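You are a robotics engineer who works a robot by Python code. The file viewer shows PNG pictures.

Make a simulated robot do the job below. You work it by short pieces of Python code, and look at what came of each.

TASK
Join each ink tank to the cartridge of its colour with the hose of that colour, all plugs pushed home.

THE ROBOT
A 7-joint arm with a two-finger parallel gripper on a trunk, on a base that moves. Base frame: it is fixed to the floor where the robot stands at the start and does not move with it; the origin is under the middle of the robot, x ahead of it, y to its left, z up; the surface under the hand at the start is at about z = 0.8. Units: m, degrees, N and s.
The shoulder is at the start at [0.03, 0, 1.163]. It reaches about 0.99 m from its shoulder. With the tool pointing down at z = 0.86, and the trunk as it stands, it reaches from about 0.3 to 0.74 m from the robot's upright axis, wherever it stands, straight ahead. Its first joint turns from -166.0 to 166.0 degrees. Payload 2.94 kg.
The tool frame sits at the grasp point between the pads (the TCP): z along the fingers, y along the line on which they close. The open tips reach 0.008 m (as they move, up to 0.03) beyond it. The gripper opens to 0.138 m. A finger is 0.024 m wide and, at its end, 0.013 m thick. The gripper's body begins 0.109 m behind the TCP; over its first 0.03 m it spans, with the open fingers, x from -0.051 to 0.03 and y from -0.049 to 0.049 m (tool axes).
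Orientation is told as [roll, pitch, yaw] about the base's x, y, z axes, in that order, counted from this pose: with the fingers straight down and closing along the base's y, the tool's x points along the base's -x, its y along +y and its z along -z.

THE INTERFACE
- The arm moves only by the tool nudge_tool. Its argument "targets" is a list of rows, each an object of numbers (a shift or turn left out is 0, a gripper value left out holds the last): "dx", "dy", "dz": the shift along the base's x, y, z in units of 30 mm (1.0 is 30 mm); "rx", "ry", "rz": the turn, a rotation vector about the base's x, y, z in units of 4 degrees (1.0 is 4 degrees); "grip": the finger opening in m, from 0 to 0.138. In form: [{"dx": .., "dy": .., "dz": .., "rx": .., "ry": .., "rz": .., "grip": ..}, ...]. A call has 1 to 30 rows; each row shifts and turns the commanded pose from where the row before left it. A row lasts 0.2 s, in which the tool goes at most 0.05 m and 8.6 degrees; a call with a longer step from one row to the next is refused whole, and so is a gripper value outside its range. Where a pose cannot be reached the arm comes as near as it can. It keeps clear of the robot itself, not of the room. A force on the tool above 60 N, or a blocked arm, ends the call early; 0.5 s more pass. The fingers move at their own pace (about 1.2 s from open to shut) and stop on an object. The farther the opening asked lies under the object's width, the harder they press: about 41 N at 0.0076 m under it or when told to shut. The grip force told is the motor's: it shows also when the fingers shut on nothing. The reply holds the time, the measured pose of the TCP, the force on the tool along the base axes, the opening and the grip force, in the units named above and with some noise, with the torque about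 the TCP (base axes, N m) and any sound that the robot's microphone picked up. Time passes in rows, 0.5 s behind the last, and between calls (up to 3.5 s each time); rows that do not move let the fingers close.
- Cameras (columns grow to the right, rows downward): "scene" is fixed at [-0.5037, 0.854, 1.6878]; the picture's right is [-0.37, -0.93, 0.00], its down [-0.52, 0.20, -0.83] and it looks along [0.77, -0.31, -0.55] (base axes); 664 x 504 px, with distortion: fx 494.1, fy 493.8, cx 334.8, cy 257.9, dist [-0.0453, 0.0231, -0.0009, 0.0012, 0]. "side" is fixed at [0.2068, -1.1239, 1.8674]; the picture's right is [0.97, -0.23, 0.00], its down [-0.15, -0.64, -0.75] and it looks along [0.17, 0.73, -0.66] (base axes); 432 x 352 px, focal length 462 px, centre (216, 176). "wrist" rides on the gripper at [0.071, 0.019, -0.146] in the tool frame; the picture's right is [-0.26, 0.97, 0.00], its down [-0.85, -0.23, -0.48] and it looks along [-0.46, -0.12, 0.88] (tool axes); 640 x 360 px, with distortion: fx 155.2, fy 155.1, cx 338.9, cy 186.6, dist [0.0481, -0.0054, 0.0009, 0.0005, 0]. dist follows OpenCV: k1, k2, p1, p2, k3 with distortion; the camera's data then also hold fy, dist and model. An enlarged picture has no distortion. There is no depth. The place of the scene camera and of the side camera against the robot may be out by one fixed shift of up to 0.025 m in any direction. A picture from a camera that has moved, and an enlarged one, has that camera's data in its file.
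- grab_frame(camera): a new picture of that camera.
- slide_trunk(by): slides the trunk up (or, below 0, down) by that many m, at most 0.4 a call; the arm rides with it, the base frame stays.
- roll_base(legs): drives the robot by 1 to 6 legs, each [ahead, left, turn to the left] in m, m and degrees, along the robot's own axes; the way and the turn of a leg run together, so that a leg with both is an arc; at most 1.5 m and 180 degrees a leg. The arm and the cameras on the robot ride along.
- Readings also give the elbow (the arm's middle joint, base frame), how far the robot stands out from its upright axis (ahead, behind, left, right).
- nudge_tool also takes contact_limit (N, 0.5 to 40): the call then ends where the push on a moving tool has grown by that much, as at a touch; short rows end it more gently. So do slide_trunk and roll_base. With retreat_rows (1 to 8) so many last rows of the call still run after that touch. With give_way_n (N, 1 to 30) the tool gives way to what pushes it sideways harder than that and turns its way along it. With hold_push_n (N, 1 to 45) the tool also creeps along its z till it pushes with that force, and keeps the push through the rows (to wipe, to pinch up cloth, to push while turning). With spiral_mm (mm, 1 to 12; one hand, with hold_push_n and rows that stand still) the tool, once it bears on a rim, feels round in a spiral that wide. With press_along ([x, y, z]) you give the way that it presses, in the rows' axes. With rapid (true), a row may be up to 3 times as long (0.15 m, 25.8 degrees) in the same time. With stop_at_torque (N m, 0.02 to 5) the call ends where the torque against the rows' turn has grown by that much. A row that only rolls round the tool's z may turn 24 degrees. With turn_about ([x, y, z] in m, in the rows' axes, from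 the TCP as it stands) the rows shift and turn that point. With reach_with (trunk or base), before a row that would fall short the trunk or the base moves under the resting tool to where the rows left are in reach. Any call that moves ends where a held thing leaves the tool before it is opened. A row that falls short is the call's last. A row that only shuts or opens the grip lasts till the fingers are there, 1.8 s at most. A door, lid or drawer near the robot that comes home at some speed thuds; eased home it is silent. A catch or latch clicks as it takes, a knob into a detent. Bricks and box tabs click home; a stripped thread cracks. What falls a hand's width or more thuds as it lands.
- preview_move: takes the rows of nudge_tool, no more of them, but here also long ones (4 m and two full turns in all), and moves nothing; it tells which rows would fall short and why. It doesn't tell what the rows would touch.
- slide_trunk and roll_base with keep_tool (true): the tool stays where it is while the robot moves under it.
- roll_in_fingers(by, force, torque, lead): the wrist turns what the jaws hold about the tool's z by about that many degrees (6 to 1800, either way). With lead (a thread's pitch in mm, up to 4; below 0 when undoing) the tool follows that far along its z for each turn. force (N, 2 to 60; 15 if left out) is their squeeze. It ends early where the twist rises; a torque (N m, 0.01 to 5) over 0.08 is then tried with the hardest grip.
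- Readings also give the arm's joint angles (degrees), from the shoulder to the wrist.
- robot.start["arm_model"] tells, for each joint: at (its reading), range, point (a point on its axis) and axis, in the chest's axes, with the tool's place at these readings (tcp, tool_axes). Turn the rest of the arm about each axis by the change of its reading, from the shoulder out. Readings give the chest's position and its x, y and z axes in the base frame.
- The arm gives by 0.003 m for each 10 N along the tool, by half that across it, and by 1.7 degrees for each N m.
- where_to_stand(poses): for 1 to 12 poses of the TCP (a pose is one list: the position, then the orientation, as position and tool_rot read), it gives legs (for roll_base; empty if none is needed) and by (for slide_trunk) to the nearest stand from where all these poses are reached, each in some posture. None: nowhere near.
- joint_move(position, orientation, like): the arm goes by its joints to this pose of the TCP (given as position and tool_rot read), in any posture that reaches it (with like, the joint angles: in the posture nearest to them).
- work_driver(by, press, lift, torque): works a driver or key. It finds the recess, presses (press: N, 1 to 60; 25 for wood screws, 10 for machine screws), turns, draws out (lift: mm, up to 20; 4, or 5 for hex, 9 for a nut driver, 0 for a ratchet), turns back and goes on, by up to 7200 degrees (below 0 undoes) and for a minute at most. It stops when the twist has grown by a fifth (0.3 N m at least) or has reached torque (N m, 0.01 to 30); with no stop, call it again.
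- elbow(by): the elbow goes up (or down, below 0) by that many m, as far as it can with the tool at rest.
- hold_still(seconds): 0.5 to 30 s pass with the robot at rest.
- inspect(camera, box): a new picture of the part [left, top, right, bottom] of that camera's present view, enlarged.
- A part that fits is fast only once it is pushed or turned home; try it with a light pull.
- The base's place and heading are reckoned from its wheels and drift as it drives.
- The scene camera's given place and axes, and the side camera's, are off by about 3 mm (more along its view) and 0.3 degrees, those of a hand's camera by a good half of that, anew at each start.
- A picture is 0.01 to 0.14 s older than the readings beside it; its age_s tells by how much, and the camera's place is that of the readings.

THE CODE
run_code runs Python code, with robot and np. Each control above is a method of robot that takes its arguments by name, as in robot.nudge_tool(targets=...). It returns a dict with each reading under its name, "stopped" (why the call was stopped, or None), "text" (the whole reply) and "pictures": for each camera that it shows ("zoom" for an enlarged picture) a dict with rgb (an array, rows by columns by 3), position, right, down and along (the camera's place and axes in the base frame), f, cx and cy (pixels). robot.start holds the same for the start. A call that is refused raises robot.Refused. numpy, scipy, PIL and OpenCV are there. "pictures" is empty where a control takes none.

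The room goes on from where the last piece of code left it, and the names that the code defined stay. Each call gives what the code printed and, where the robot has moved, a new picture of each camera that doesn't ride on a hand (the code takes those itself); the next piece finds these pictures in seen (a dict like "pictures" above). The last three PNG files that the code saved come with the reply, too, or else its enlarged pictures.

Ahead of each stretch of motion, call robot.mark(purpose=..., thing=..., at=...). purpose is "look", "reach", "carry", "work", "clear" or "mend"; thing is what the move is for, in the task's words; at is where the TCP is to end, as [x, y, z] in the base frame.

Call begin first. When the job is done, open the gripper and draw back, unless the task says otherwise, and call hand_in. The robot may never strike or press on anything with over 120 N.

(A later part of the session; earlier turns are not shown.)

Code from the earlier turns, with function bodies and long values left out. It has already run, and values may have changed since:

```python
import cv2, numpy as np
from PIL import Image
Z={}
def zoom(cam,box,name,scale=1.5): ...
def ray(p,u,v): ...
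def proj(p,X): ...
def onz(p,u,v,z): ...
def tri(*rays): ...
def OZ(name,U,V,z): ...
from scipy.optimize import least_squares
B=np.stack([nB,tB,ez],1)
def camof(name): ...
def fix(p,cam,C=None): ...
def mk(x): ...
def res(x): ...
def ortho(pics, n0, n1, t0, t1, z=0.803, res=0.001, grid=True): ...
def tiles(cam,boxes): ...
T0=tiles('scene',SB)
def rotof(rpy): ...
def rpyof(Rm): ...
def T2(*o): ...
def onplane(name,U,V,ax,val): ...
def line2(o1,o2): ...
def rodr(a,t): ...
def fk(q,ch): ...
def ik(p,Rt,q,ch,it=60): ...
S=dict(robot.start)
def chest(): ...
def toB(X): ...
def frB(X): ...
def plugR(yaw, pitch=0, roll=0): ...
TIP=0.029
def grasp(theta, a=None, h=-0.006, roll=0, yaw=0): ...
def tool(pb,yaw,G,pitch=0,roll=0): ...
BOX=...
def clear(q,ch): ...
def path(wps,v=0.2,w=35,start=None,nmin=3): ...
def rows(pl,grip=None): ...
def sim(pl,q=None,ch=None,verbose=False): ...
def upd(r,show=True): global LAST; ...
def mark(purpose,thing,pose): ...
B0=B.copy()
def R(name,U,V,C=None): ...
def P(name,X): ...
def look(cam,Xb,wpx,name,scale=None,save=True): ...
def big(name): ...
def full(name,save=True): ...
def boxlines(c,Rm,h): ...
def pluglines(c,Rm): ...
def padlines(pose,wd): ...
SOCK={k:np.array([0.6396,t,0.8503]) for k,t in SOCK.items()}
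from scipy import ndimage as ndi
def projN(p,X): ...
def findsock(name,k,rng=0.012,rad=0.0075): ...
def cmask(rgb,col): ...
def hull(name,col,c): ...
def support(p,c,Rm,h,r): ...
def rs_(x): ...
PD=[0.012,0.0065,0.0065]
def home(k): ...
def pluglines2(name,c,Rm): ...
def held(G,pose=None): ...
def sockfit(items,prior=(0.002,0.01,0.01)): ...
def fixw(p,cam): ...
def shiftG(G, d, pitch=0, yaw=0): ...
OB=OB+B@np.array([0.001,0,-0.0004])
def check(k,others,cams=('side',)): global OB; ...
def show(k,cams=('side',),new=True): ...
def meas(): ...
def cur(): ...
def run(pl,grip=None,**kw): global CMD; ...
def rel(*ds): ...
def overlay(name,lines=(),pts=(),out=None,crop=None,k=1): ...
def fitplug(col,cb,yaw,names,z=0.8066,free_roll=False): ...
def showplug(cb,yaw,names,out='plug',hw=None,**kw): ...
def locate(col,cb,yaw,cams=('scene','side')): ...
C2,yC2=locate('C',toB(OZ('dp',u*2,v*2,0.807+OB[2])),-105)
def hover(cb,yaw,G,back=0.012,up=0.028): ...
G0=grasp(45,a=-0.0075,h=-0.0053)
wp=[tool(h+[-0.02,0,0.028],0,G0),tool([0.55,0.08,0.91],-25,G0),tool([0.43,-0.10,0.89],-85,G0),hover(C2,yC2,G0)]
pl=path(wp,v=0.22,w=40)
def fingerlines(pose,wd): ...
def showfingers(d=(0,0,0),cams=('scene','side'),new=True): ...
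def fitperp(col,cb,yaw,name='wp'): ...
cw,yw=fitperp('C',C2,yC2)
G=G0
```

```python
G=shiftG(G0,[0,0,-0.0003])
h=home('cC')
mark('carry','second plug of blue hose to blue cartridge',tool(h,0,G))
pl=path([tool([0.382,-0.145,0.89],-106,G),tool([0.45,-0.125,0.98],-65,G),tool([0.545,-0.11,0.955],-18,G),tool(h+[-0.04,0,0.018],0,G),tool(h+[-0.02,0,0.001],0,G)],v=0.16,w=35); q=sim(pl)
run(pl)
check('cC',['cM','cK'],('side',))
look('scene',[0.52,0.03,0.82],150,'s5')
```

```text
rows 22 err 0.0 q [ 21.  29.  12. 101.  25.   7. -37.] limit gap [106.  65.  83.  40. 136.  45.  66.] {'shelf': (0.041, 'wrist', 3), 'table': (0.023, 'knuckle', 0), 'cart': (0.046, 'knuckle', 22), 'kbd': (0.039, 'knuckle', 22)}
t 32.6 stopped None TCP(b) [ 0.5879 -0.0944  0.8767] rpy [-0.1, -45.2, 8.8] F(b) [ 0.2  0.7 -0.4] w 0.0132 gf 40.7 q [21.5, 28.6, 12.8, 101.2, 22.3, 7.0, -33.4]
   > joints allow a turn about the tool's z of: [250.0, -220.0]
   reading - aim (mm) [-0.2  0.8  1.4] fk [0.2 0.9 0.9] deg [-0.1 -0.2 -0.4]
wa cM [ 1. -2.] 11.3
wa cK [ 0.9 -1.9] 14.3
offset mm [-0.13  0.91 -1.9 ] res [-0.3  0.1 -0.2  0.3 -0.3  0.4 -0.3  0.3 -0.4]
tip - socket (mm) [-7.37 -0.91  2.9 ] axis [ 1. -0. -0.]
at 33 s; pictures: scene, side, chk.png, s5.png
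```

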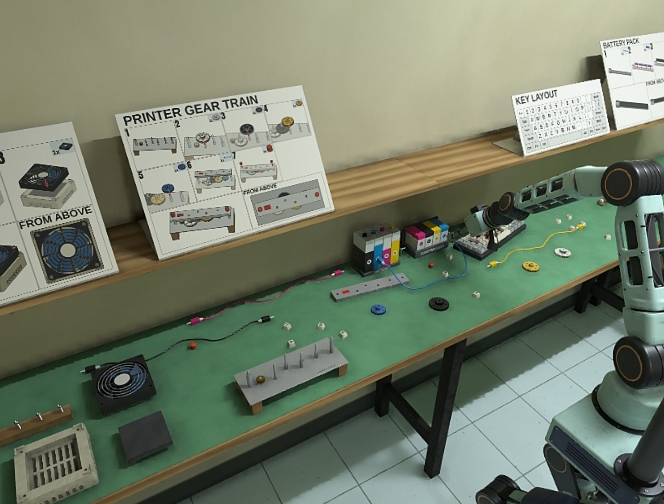

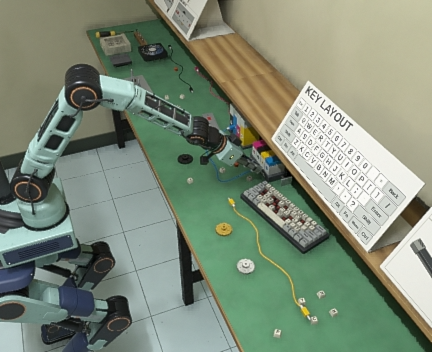

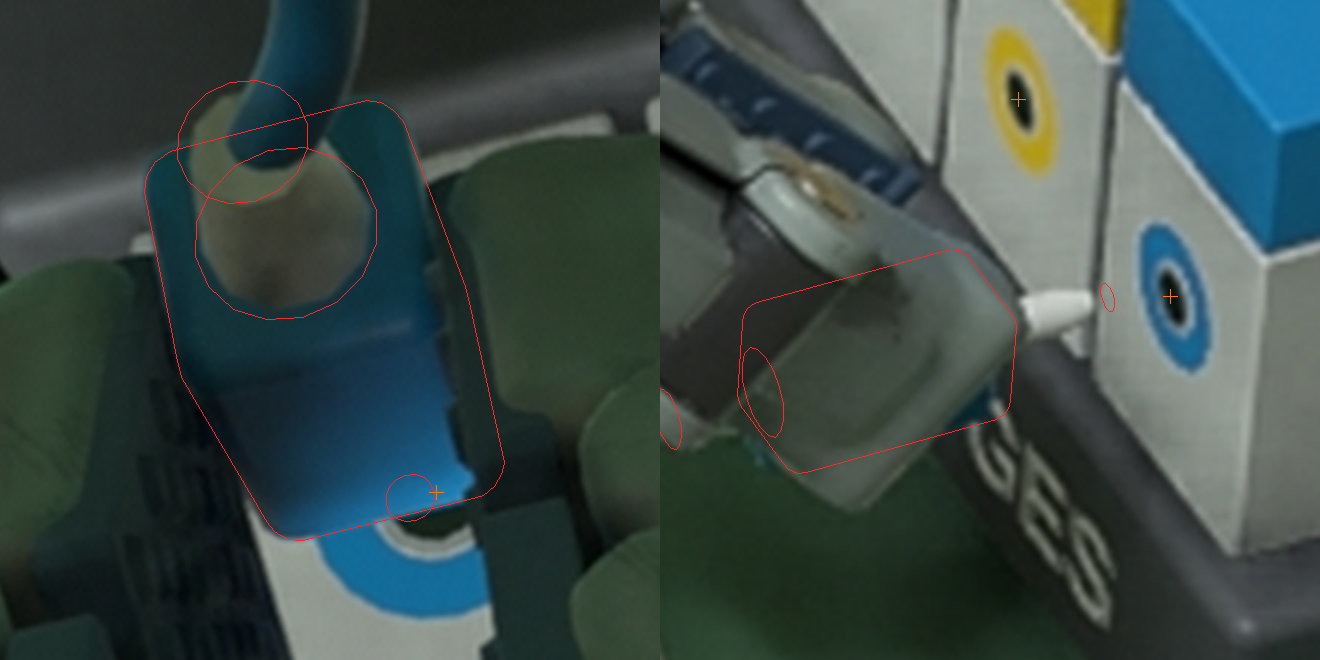

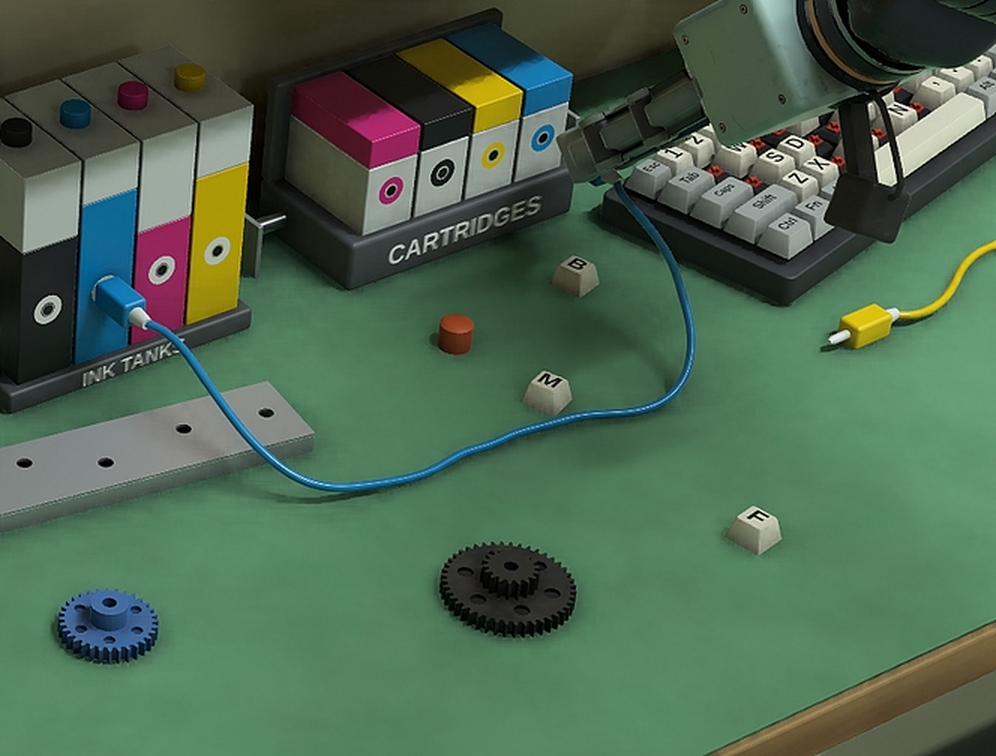

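```python
def insert(k,thing,dz=0,dt=0,depth=21.3):
    c,Rp=held(G); e=(toB(c+Rp[:,0]*0.0245)-SOCK[k])*1e3; e=e+[0,dt,dz]
    mark('work',thing,tool(home(k),0,G))
    a=max(0.5,-e[0]-2.5); rest=depth-(e[0]+a); n=int(np.ceil(rest/3))
    r=run(rel([a*0.45,-e[1]*0.65,-e[2]*0.65],[a*0.55,-e[1]*0.35,-e[2]*0.35],*[[rest/n,0,0]]*n),contact_limit=22)
    print(S['torque']); return r
def tug(d=9.8): return run(rel([-d*0.4,0,0],[-d*0.4,0,0],[-d*0.2,0,0]))
r=insert('cC','blue hose plug into blue cartridge',dz=0.2)
if 'snap' in r['text'] and not r['stopped']: tug()
show('cC',('side','scene'))
look('scene',[0.52,0.03,0.82],150,'s5')
```

```text
t 34.9 stopped stopped in row 9: the force on the tool changed by as much as was asked; the commanded pose now lies on the row's line, as far along as the tool got TCP(b) [ 0.6009 -0.0945  0.8737] rpy [0.6, -43.9, 8.5] F(b) [-5.   0.6  0.8] w 0.0132 gf 40.5 q [18.7, 30.4, 9.8, 98.0, 21.7, 9.4, -31.7]
   > joints allow a turn about the tool's z of: [250.0, -220.0]
   > stopped in row 9: the force on the tool changed by as much as was asked; the commanded pose now lies on the row's line, as far along as the tool got
   reading - aim (mm) [-16.    0.7  -0.4] fk [-17.6   0.7  -0.6] deg [ 0.4  1.1 -0.2]
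[-0.01, 0.11, 0.0]
tip - socket (mm) [ 5.32  0.72 -0.57] axis [ 1. -0. -0.]
at 35 s; pictures: scene, side, chk.png, s5.png
```

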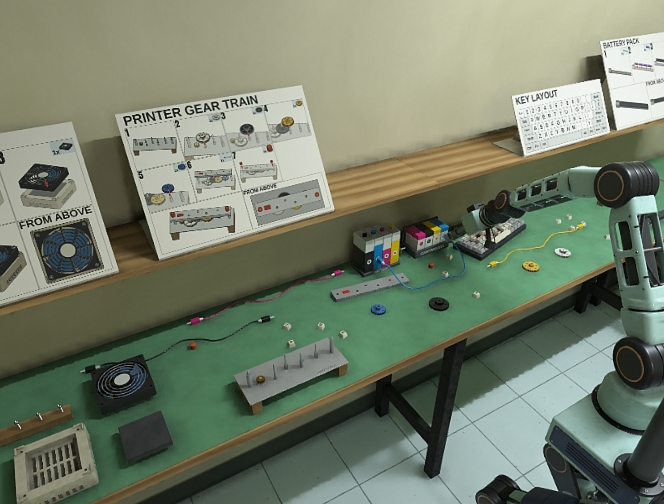

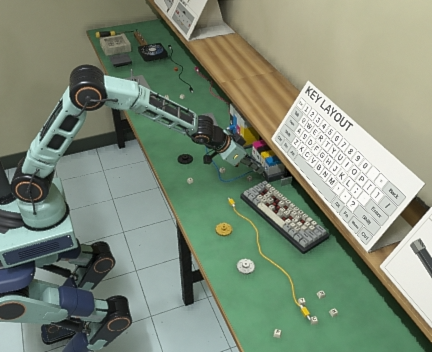

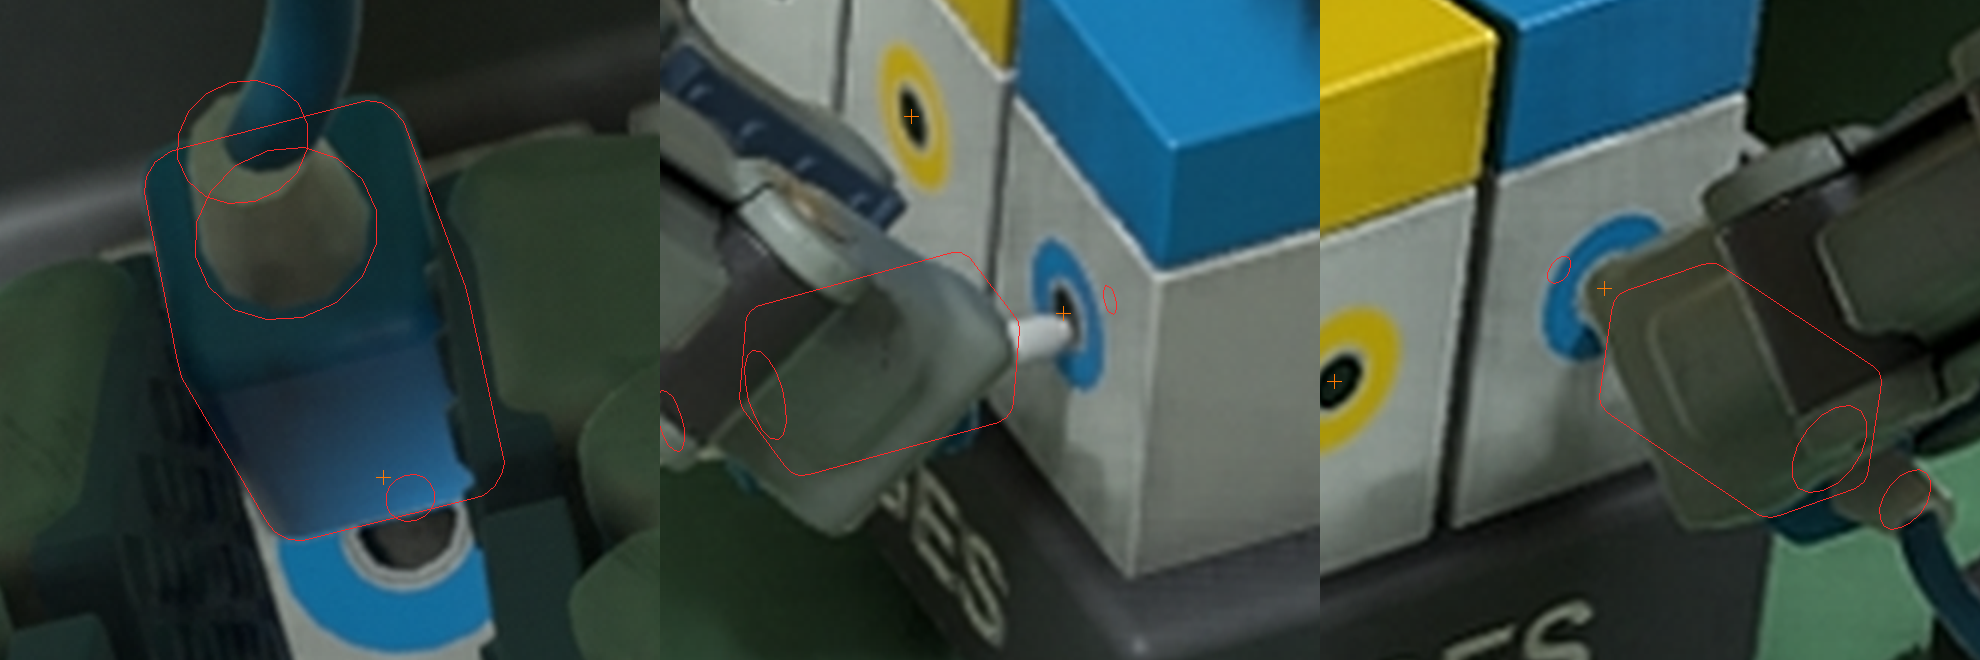

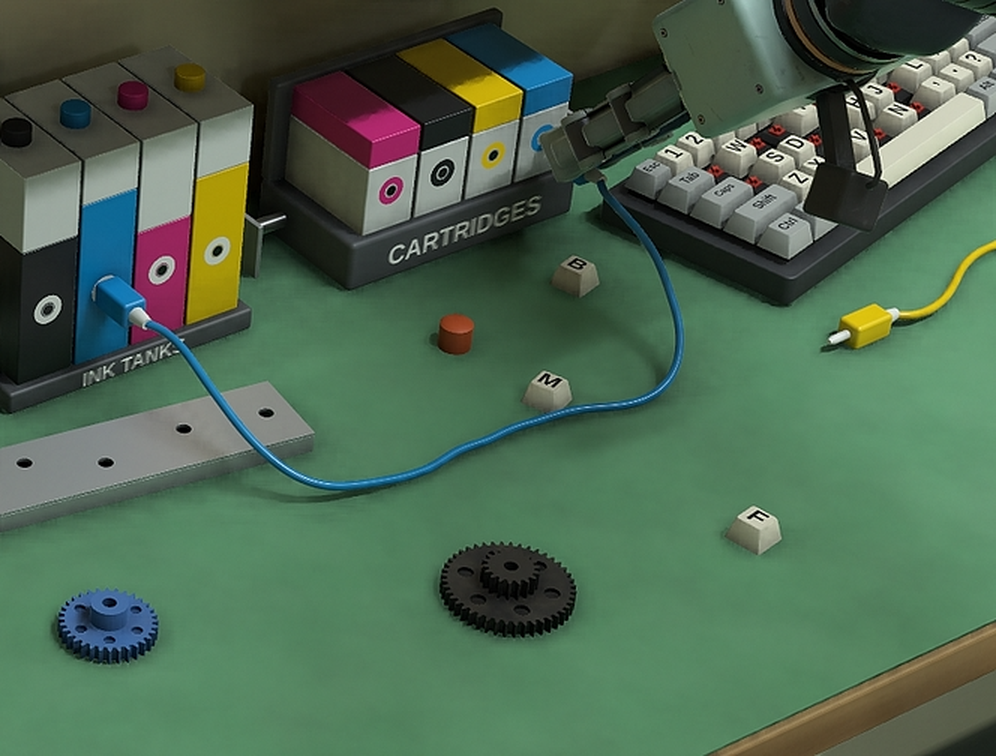

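```python
CMD=tool(home('cC')+[-0.0125+0.0045,0,-0.0002],0,G)
mark('mend','blue hose plug at blue cartridge',tool(home('cC')-[0.013,0,0],0,G))
run(rel([-3,0,0.5],[-1.5,-0.3,1.2]))
OBs=OB.copy()
check('cC',['cM','cK'],('side',))
```

```text
t 36.5 stopped None TCP(b) [ 0.5969 -0.0946  0.8766] rpy [0.4, -45.2, 8.6] F(b) [ 0.4 -0.3 -0.3] w 0.0132 gf 41.1 q [20.5, 29.7, 12.0, 99.6, 22.1, 7.4, -32.7]
   > joints allow a turn about the tool's z of: [250.0, -220.0]
   reading - aim (mm) [1.3 0.9 0.8] fk [1.  1.6 0.5] deg [ 0.3 -0.2 -0.3]
wa cM [-0.9  0.1] 11.1
wa cK [-1.1  0.4] 14.0
offset mm [-0.24 -1.08  0.35] res [-0.5 -0.1  0.   0.8 -0.5  1.2 -0.7  0.5 -1.2]
tip - socket (mm) [0.24 0.78 1.15] axis [1. 0. 0.]
at 36 s; pictures: scene, side, chk.png
```

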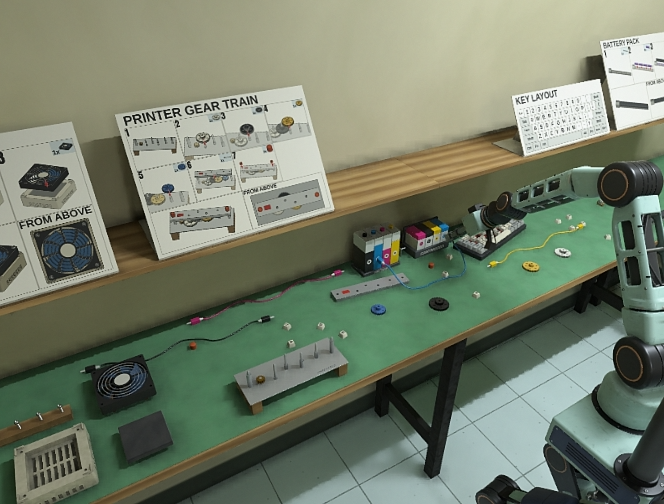

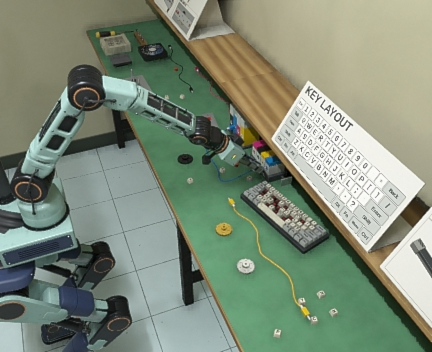

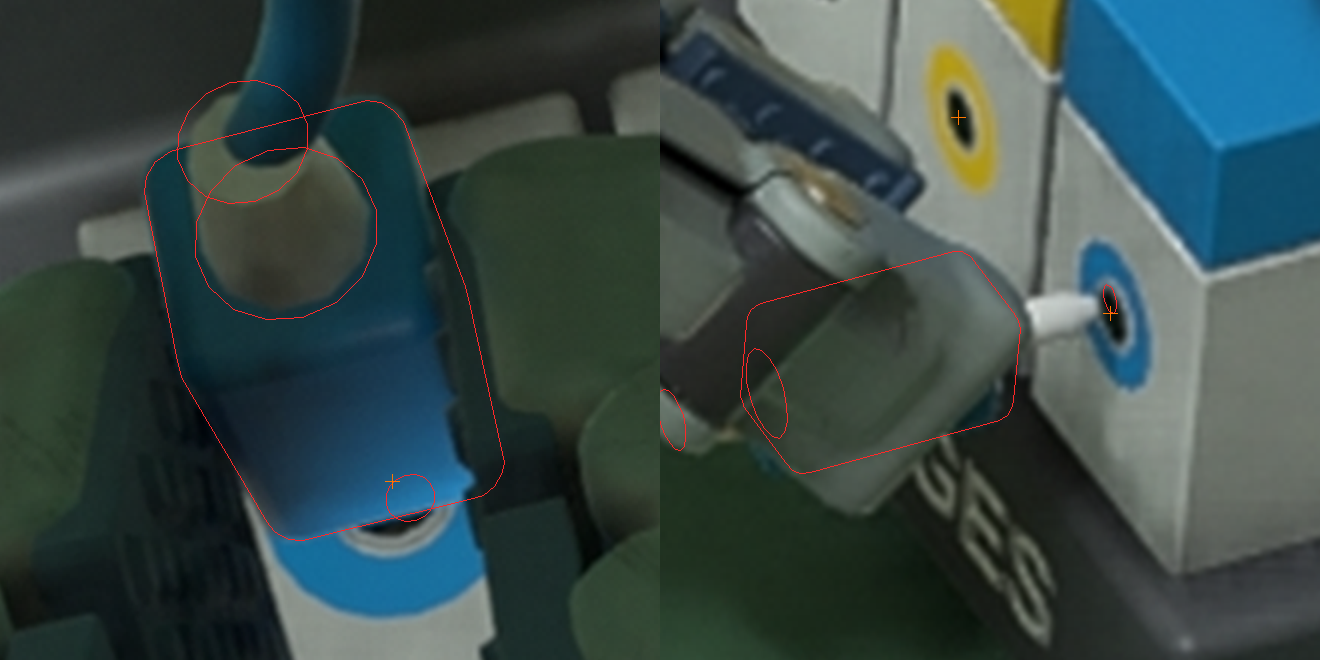

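```python
def edgefit(name,c,Rp,rng=2.5):
    p=fixw(Z[name],'wrist'); im=cv2.GaussianBlur(np.sqrt(p['rgb'].astype(np.float32)),(0,0),0.7)
    d=Rp.T@(c-p['position']); el=np.arctan2(-d[2],d[0]); up=np.array([np.sin(el),0,np.cos(el)])
    ys=np.linspace(-0.004,0.002,12); th=np.radians(np.linspace(45,135,14))
    F={'front':np.array([[0.010,y,0.0045] for y in ys])+0.002*up,
       'rear':np.array([[-0.010,y,-0.0045] for y in np.r_[np.linspace(-0.005,-0.0035,5),np.linspace(0.003,0.005,6)]])-0.002*up,
       'boot':np.array([[-0.012,0.0041*np.cos(t),0.0041*np.sin(t)] for t in th])}
    out={}; ds=np.arange(-rng,rng,0.03)
    for k,X in F.items():
        prof=[]
        for dz in ds:
            uv=projN(p,(X+[0,0,dz*1e-3])@Rp.T+c).astype(np.float32)-0.5; prof.append(cv2.remap(im,uv[None,:,0],uv[None,:,1],cv2.INTER_CUBIC)[0])
        g=np.linalg.norm(ndi.gaussian_filter1d(np.array(prof),2,axis=0,order=1),axis=2).mean(1); out[k]=round(float(ds[g.argmax()]),2)
    return out
Gfirst=shiftG(grasp(45,h=-0.0048),[-0.001,0,0.0005])
print('first plug',edgefit('w4',*held(Gfirst,Z['w4']['tcp'])))
print('this plug',edgefit('wb',*held(G)))
def own(k,name='wb',rng=0.003):
    global OB
    _,off,sc=findsock(name,k,rng=rng,rad=0.0074); print('own ring',(off*1e3).round(1),round(sc,1)); OB=OB+B@np.r_[0,off]
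own('cC')
e=edgefit('wb',*held(G)); G=shiftG(G,[0,0,e['front']*1e-3]); G=shiftG(G,[-0.0012,0,0.00045])
show('cC',('side',),new=False)
```

```text
first plug {'front': 0.41, 'rear': 0.26, 'boot': -0.07}
this plug {'front': 0.02, 'rear': -0.01, 'boot': -0.25}
own ring [-0.3  0.6] 3.6
tip - socket (mm) [-0.96  1.08  1.02] axis [1. 0. 0.]
at 36 s; pictures: chk.png
```

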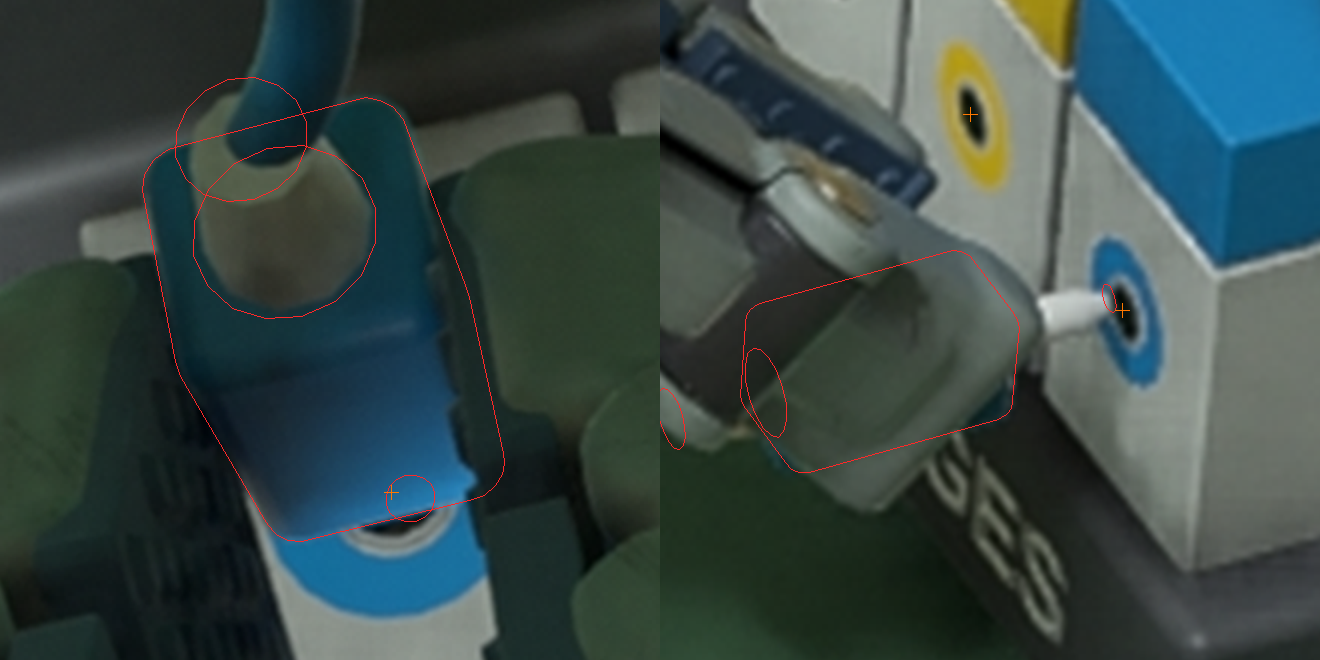

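```python
mark('work','blue hose plug into blue cartridge',tool(home('cC'),0,G))
r=run(rel([0.5,-1.0,-0.3],[1.5,0,0],[2.5,0,0],*[[2.8,0,0]]*6),contact_limit=22)
print(S['torque'])
if 'snap' in r['text'] and not r['stopped']: tug()
show('cC',('side','scene'))
look('scene',[0.52,0.03,0.82],150,'s5')
```

```text
t 38.7 stopped None TCP(b) [ 0.6113 -0.0936  0.8747] rpy [0.2, -44.1, 9.1] F(b) [-16.1   0.3   2.4] w 0.0132 gf 41.1 q [17.6, 31.9, 8.8, 95.1, 21.2, 10.6, -31.3]
   > joints allow a turn about the tool's z of: [240.0, -220.0]
   > heard: snap
   reading - aim (mm) [-5.8  1.5  0.1] fk [-6.4  1.8  0.6] deg [0.1 0.9 0.1]
[-0.01, 0.29, 0.08]
t 39.5 stopped None TCP(b) [ 0.6109 -0.0935  0.8742] rpy [0.1, -45.1, 8.9] F(b) [ 5.   0.6 -3.5] w 0.0132 gf 40.8 q [18.7, 31.4, 10.2, 96.5, 21.4, 8.7, -31.8]
   > joints allow a turn about the tool's z of: [240.0, -220.0]
   reading - aim (mm) [ 3.6  1.7 -0.4] fk [ 4.8  2.6 -0.1] deg [ 0.1 -0.1 -0.2]
tip - socket (mm) [10.54  0.08  0.72] axis [1. 0. 0.]
at 40 s; pictures: scene, side, chk.png, s5.png
```

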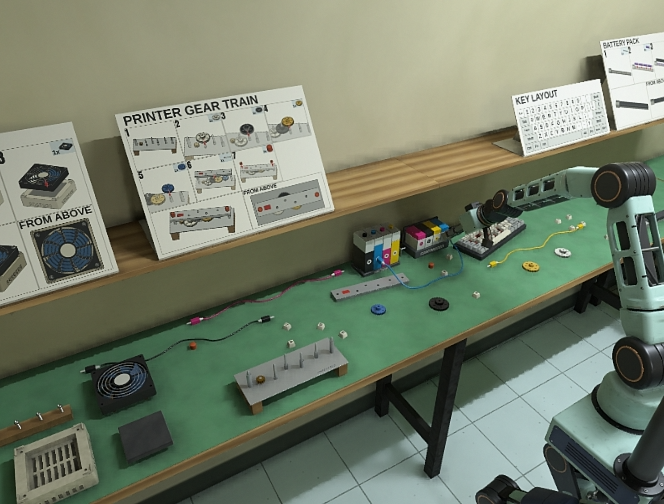

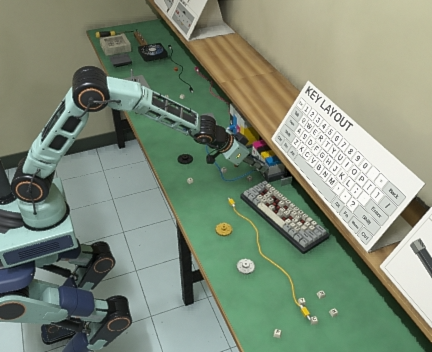

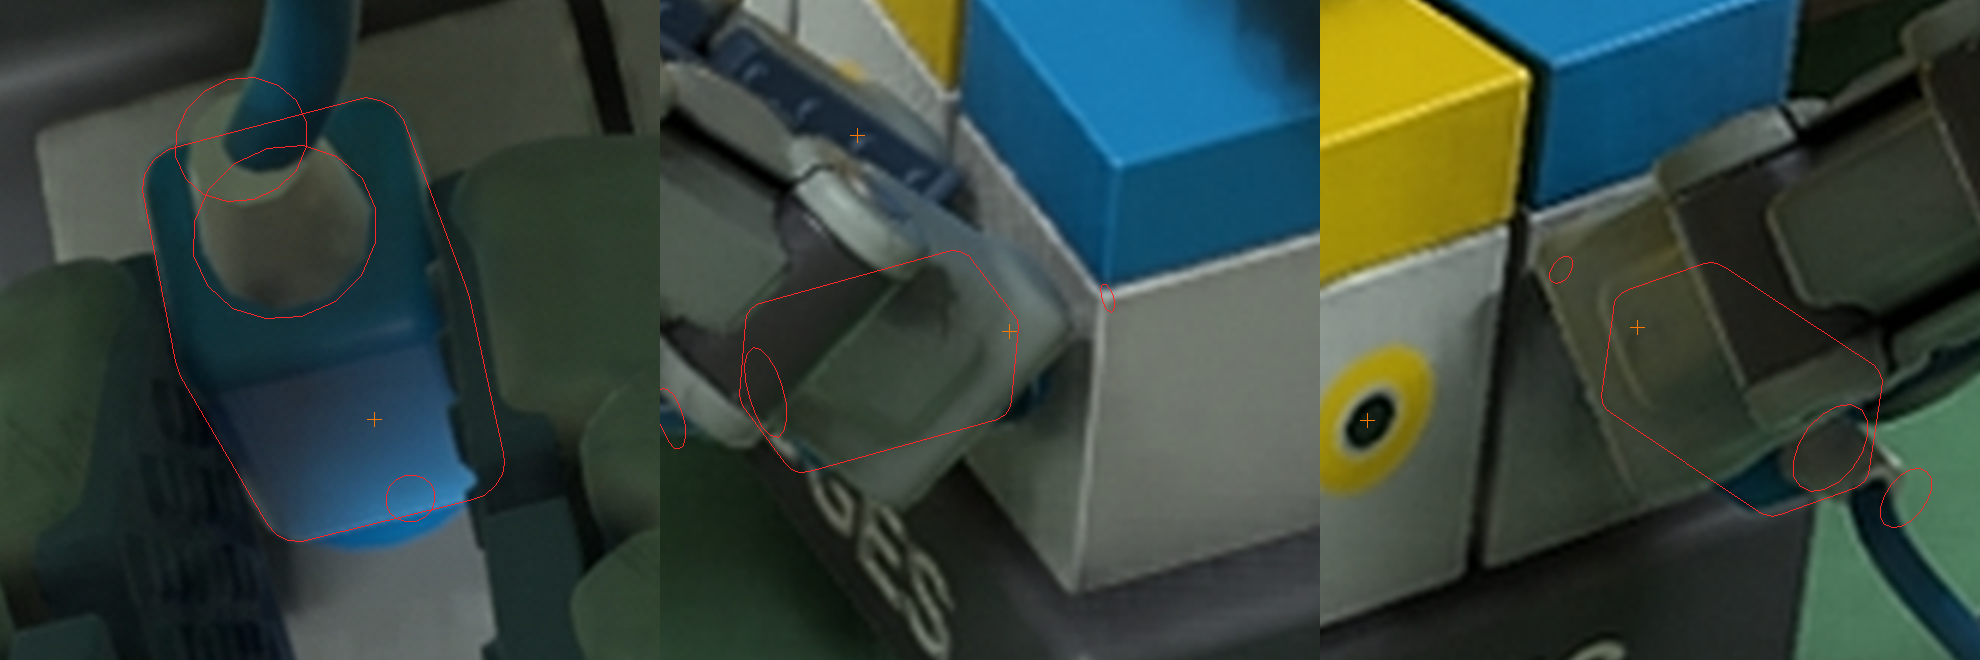

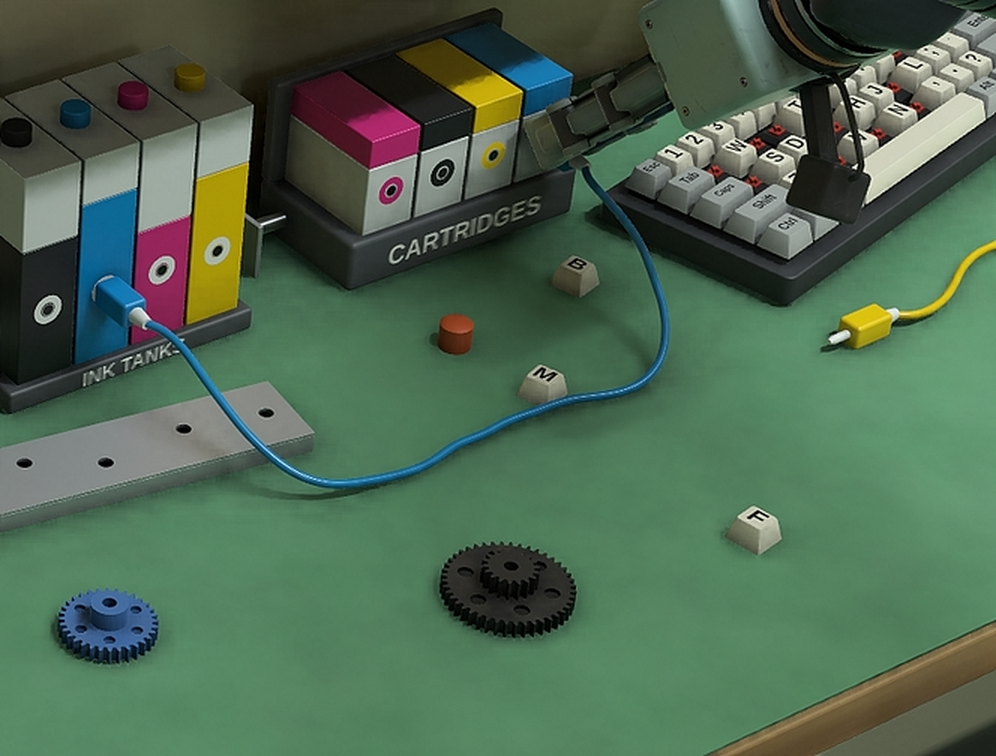

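```python
ITEMS={'M':(0.515,0.001),'B':(0.583,-0.076),'F':(0.39,-0.013),'cap':(0.575,0.008),'Y':(0.499,-0.577),'C':(0.499,-0.637),'Q':(0.547,0.523),'G':(0.502,0.445),'E':(0.445,0.41),'A':(0.482,0.543),'cap2':(0.602,0.762)}
def cmp_items(keys,cam='scene'):
    top=[];bot=[]
    for k in keys:
        n,t=ITEMS[k]; look(cam,[n,t,0.81],110 if cam=='scene' else 72,'stmp' if cam=='scene' else 'dtmp',save=False); p=fix(Z['stmp' if cam=='scene' else 'dtmp'],cam)
        for L,pp in((top,T0),(bot,[p])):
            im=ortho0(pp,n-0.03,n+0.03,t-0.03,t+0.03,z=0.811,res=0.00025,grid=False)[:240,:240].copy(); im[120,::3]=255; im[::3,120]=255; L.append(im)
    Image.fromarray(np.vstack([np.hstack(top),np.hstack(bot)])).save('items.png')
def ortho0(*a,**k):
    global B; Bs=B; B=B0
    try: return ortho(*a,**k)
    finally: B=Bs
cmp_items(['M','B','F','cap','Y','C'])
Y1,yY1=locate('Y',np.array([0.4798,-0.1632,0.8066]),90,('scene',))
GY=grasp(45,a=-0.0078,h=-0.0052)
h=home('cC')
wp=[tool(h+[-0.02,0,0.028],0,GY),tool([0.55,-0.125,0.895],30,GY),tool([0.49,-0.165,0.855],78,GY),hover(Y1,yY1,GY,up=0.022)]
pl=path(wp,v=0.2,w=40); q=sim(pl)
lift=[tool([0.474,-0.185,0.866],68,GY,-4),tool([0.455,-0.255,0.957],40,GY,-12),tool([0.44,-0.365,1.06],12,GY,-22),tool([0.44,-0.47,1.16],0,GY,-32)]
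lift2=[tool([0.435,-0.49,1.225],0,GY,-35),tool([0.42,-0.47,1.31],0,GY,-35)]
q2=sim(path([tool(Y1,yY1,GY)],start=pl[-1]),q)
q2=sim(path(lift,start=tool(Y1,yY1,GY)),q2); q2=sim(path(lift2,start=lift[-1]),q2)
over=[tool([0.40,-0.19,1.31],35,GY,-35)]
q2=sim(path(over,start=lift2[-1]),q2)
down=[tool([0.40,-0.10,1.21],40,GY,-28),tool([0.44,0.0,1.08],35,GY,-14),tool([0.53,0.085,0.95],14,GY,-3),tool([0.59,0.105,0.87],0,GY),tool(home('tY'),0,GY)]
q2=sim(path(down,start=over[-1]),q2)
print(robot.preview_move(targets=rows([cur()]+wp+[tool(Y1,yY1,GY)]+lift+lift2+over+down))['text'])
```

```text
plug [ 0.4803 -0.1642  0.8065] yaw 92.7 res 0.47
rows 15 err 0.0 q [  45.   72.   45.   31.   -1.  104. -113.] limit gap [101.  46. 100.  29. 139.  11.  59.] {'shelf': (0.006, 'wrist', 15), 'table': (0.046, 'knuckle', 15), 'cart': (0.026, 'knuckle', 0), 'card1': (0.023, 'wrist', 14), 'kbd': (0.018, 'knuckle', 15)}
rows 3 err 0.0 q [  47.   71.   45.   39.   -1.   99. -113.] limit gap [117.  46. 102.  29. 163.  11.  59.] {'shelf': (0.006, 'wrist', 0), 'table': (0.024, 'knuckle', 3), 'card1': (0.023, 'wrist', 0), 'kbd': (0.001, 'knuckle', 3)}
rows 18 err 0.0 q [101.  35.  59.  79.  49.  43. -87.] limit gap [ 60.  47.  86.  37. 115.  16.  59.] {'shelf': (0.025, 'wrist', 0), 'table': (0.024, 'knuckle', 0), 'card1': (0.043, 'wrist', 0), 'kbd': (0.001, 'knuckle', 0)}
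rows 6 err 0.0 q [ 96.  31.  54.  57.  43.  56. -67.] limit gap [ 63.  82.  88.  55. 115.  59.  85.] {}
rows 9 err 0.0 q [111.  20.  74.  78.  59.  76. -81.] limit gap [ 53.  87.  73.  55. 105.  39.  91.] {}
rows 18 err 0.0 q [138. -38. 137.  97.  63.  15. -40.] limit gap [17. 46. 10. 30. 99. 37. 76.] {'tanks': (0.026, 'knuckle', 18), 'cart': (0.057, 'knuckle', 18)}
every row is in reach
at 40 s; pictures: scene, side, items.png, plug.png
```

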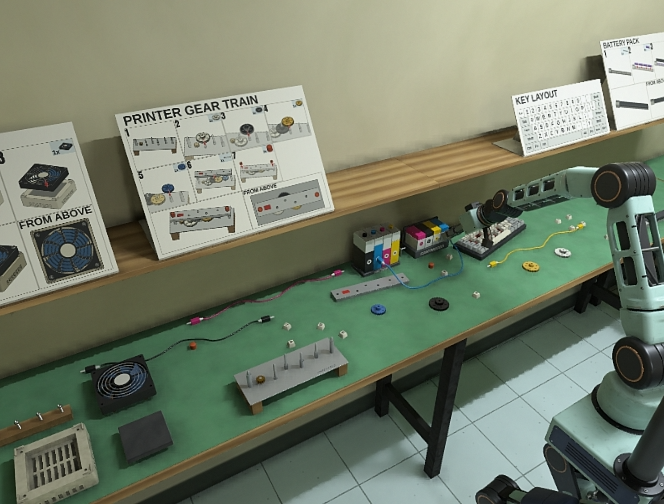

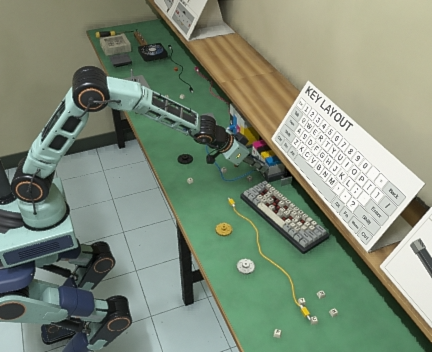

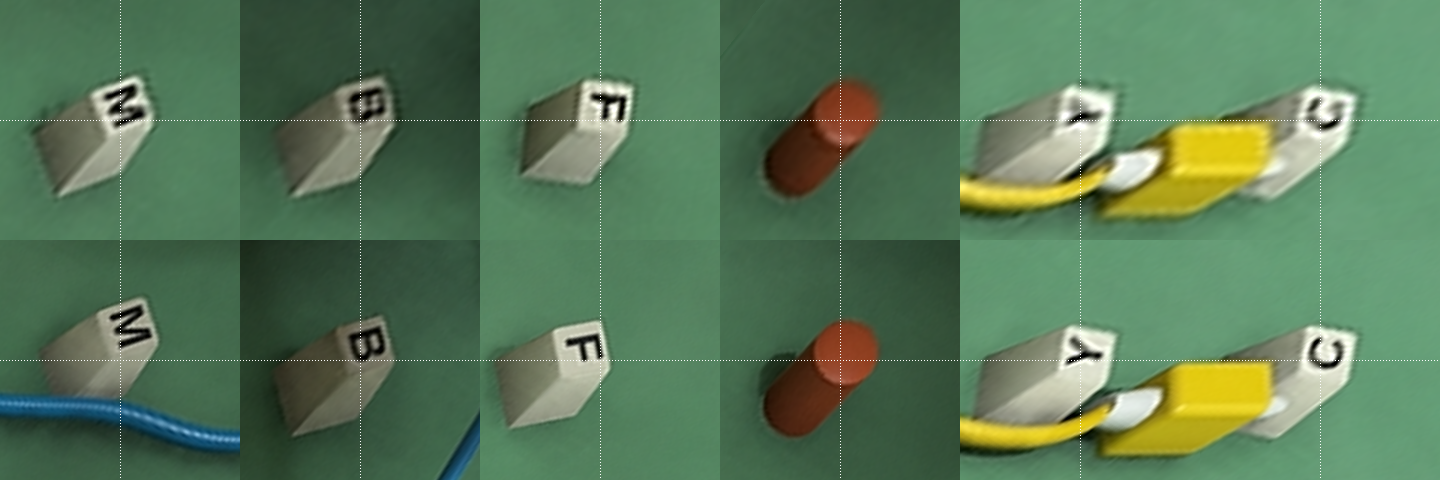

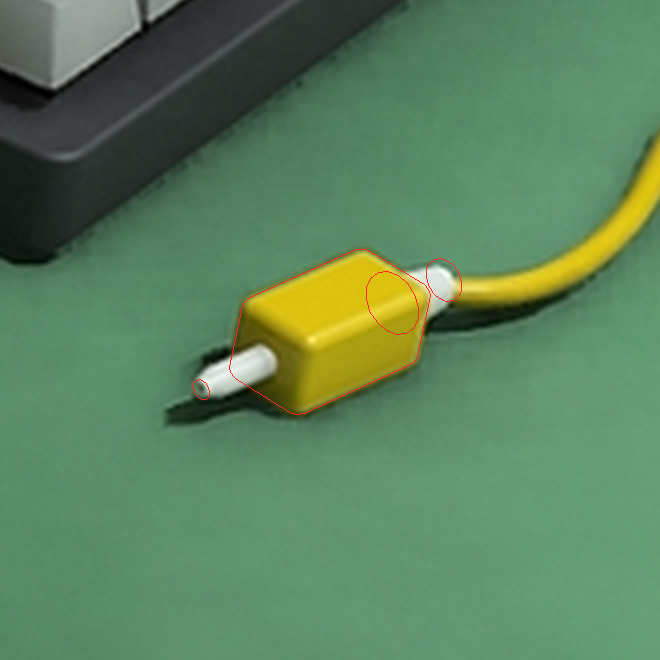

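```python
BOX['kbd']=([0.53,-0.45,0.8],[0.7,-0.125,0.828])
GY=grasp(50,a=-0.0066,h=-0.0052)
yY1=88.0
wp=[tool(h+[-0.02,0,0.028],0,G0),tool([0.55,-0.125,0.89],30,GY),tool([0.488,-0.168,0.85],74,GY),hover(Y1,yY1,GY,up=0.022,back=0.008)]
pl=path(wp,v=0.2,w=40); q=sim(pl)
txt=robot.preview_move(targets=rows(pl))['text']; print(txt)
if txt.startswith('every'):
    mark('clear','blue hose plug',wp[0])
    upd(robot.nudge_tool(targets=[{'grip':0.027}]))
    mark('reach','yellow hose plug',tool(Y1,yY1,GY))
    run(pl)
    look('wrist',Y1,106,'wp',save=False); look('scene',Y1,110,'sp',scale=2,save=False)
    cw,yw=fitperp('Y',Y1,91)
    showplug(cw,yw,['wp','sp'])
    look('scene',[0.62,-0.05,0.85],110,'s5')
```

```text
rows 15 err 0.0 q [  51.   72.   52.   39.   -2.   99. -109.] limit gap [ 94.  46.  92.  37. 138.  16.  63.] {'shelf': (0.032, 'wrist', 15), 'table': (0.044, 'knuckle', 15), 'cart': (0.026, 'knuckle', 0), 'card1': (0.047, 'wrist', 15), 'kbd': (0.025, 'knuckle', 15)}
every row is in reach
t 41.0 stopped None TCP(b) [ 0.6112 -0.0937  0.8745] rpy [0.0, -44.9, 8.9] F(b) [-0.  -0.3  0.4] w 0.0269 gf 0.2 q [18.5, 31.6, 9.9, 96.2, 21.4, 9.0, -31.7]
   > mean force: [-0.63, 0.38, -0.54]
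   > joints allow a turn about the tool's z of: [240.0, -220.0]
t 44.4 stopped None TCP(b) [ 0.4796 -0.192   0.8527] rpy [0.3, -50.2, 97.0] F(b) [ 0.2  0.3 -0.1] w 0.0269 gf 0.0 q [49.7, 71.7, 47.1, 37.6, 2.2, 100.2, -109.9]
   > joints allow a turn about the tool's z of: [300.0, -70.0]
   reading - aim (mm) [0.3 1.3 1.5] fk [-0.4 -0.3  1.6] deg [0.2 0.2 0.1]
shift mm [1.1 0.2 0.7] yaw -2.3 dil -0.54 res 0.59
at 44 s; pictures: scene, side, plug.png, s5.png
```

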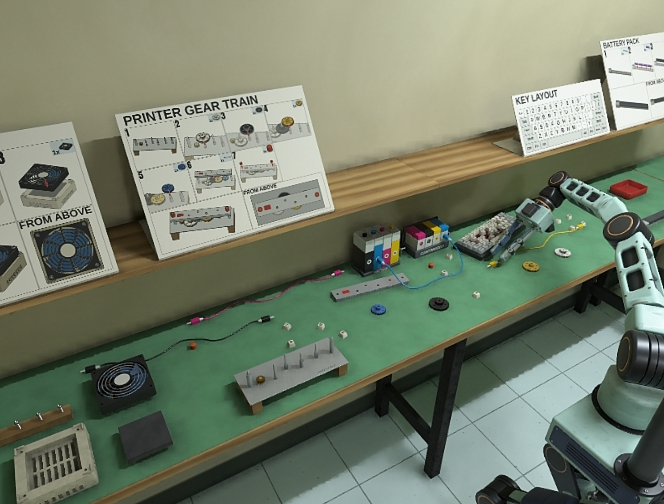

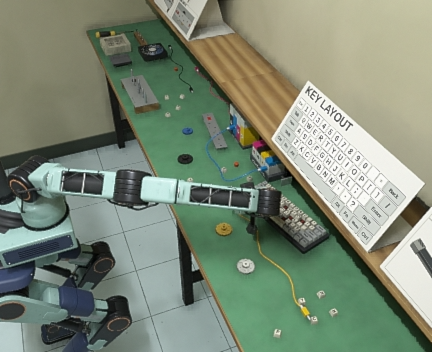

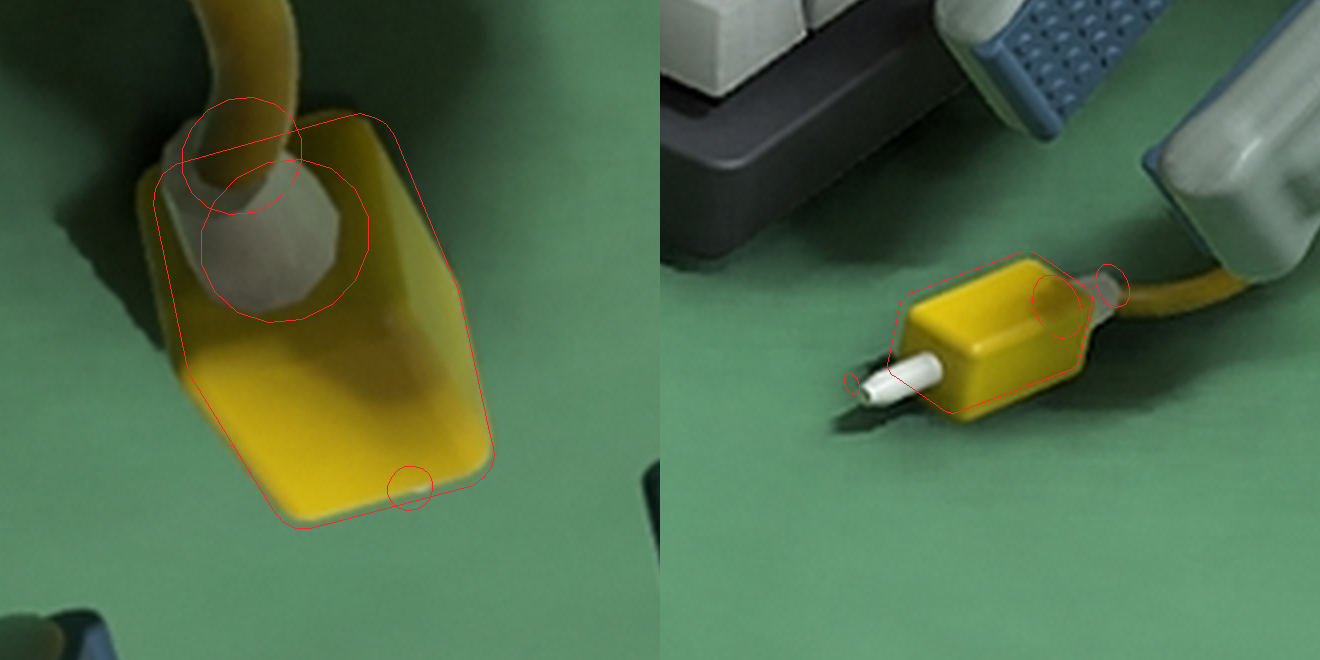

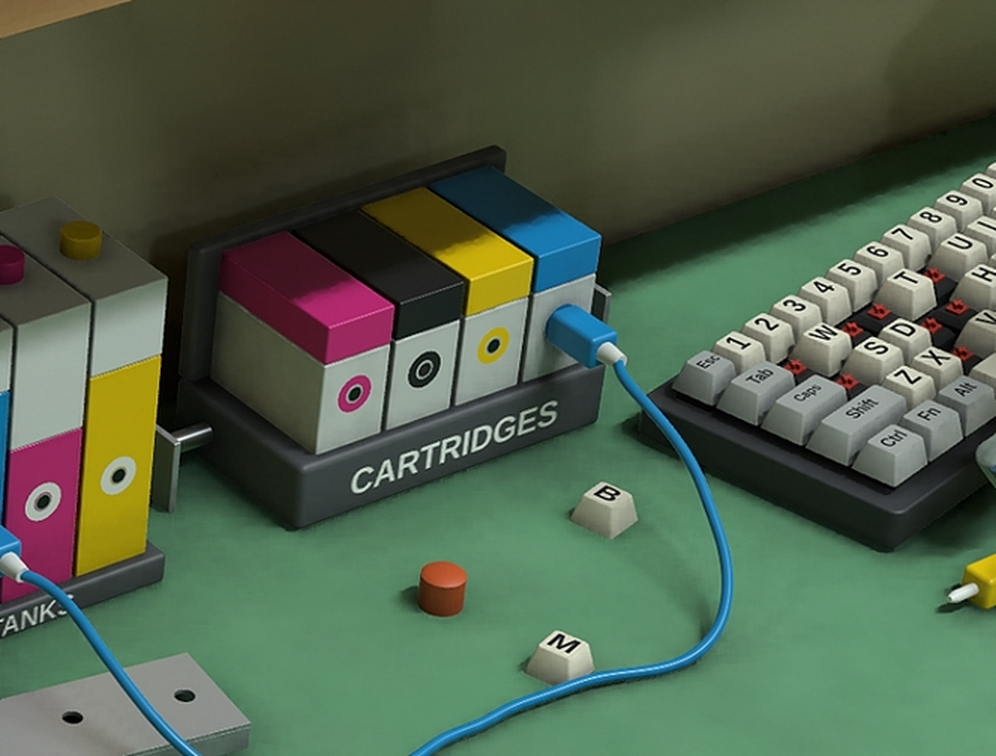

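```python
G=GY; cw=Y1+[0.0017,0,0.0001]
pl=path([tool(cw,89.5,G)],v=0.06); sim(pl); r=run(pl)
upd(robot.nudge_tool(targets=[{'grip':0.0}]))
show('tY',('scene',)); print(edgefit('wb',*held(G)))
```

```text
rows 4 err 0.0 q [  49.   73.   47.   38.    1.   99. -112.] limit gap [114.  45. 100.  36. 162.  15.  60.] {'shelf': (0.031, 'wrist', 0), 'table': (0.022, 'knuckle', 4), 'card1': (0.047, 'wrist', 0), 'kbd': (0.011, 'knuckle', 4)}
t 45.6 stopped None TCP(b) [ 0.4824 -0.1844  0.8296] rpy [0.4, -50.3, 98.3] F(b) [-0.1  0.6  0.3] w 0.0269 gf 0.0 q [48.5, 73.6, 46.6, 37.6, 1.5, 99.3, -111.5]
   > joints allow a turn about the tool's z of: [300.0, -70.0]
   reading - aim (mm) [0.6 0.9 0.3] fk [0.2 1.5 0.2] deg [ 0.3  0.3 -0. ]
t 46.3 stopped None TCP(b) [ 0.4822 -0.1838  0.83  ] rpy [0.7, -49.9, 98.2] F(b) [-0.6 -0.3  2.1] w 0.0134 gf 40.3 q [48.4, 73.4, 46.4, 37.5, 1.3, 99.4, -111.3]
   > mean force: [0.14, -0.02, 1.01]
   > joints allow a turn about the tool's z of: [300.0, -70.0]
tip - socket (mm) [-157.44 -244.71  -43.66] axis [0.0087 1.     0.    ]
{'front': 0.11, 'rear': 0.11, 'boot': -0.04}
at 46 s; pictures: scene, side, chk.png
```

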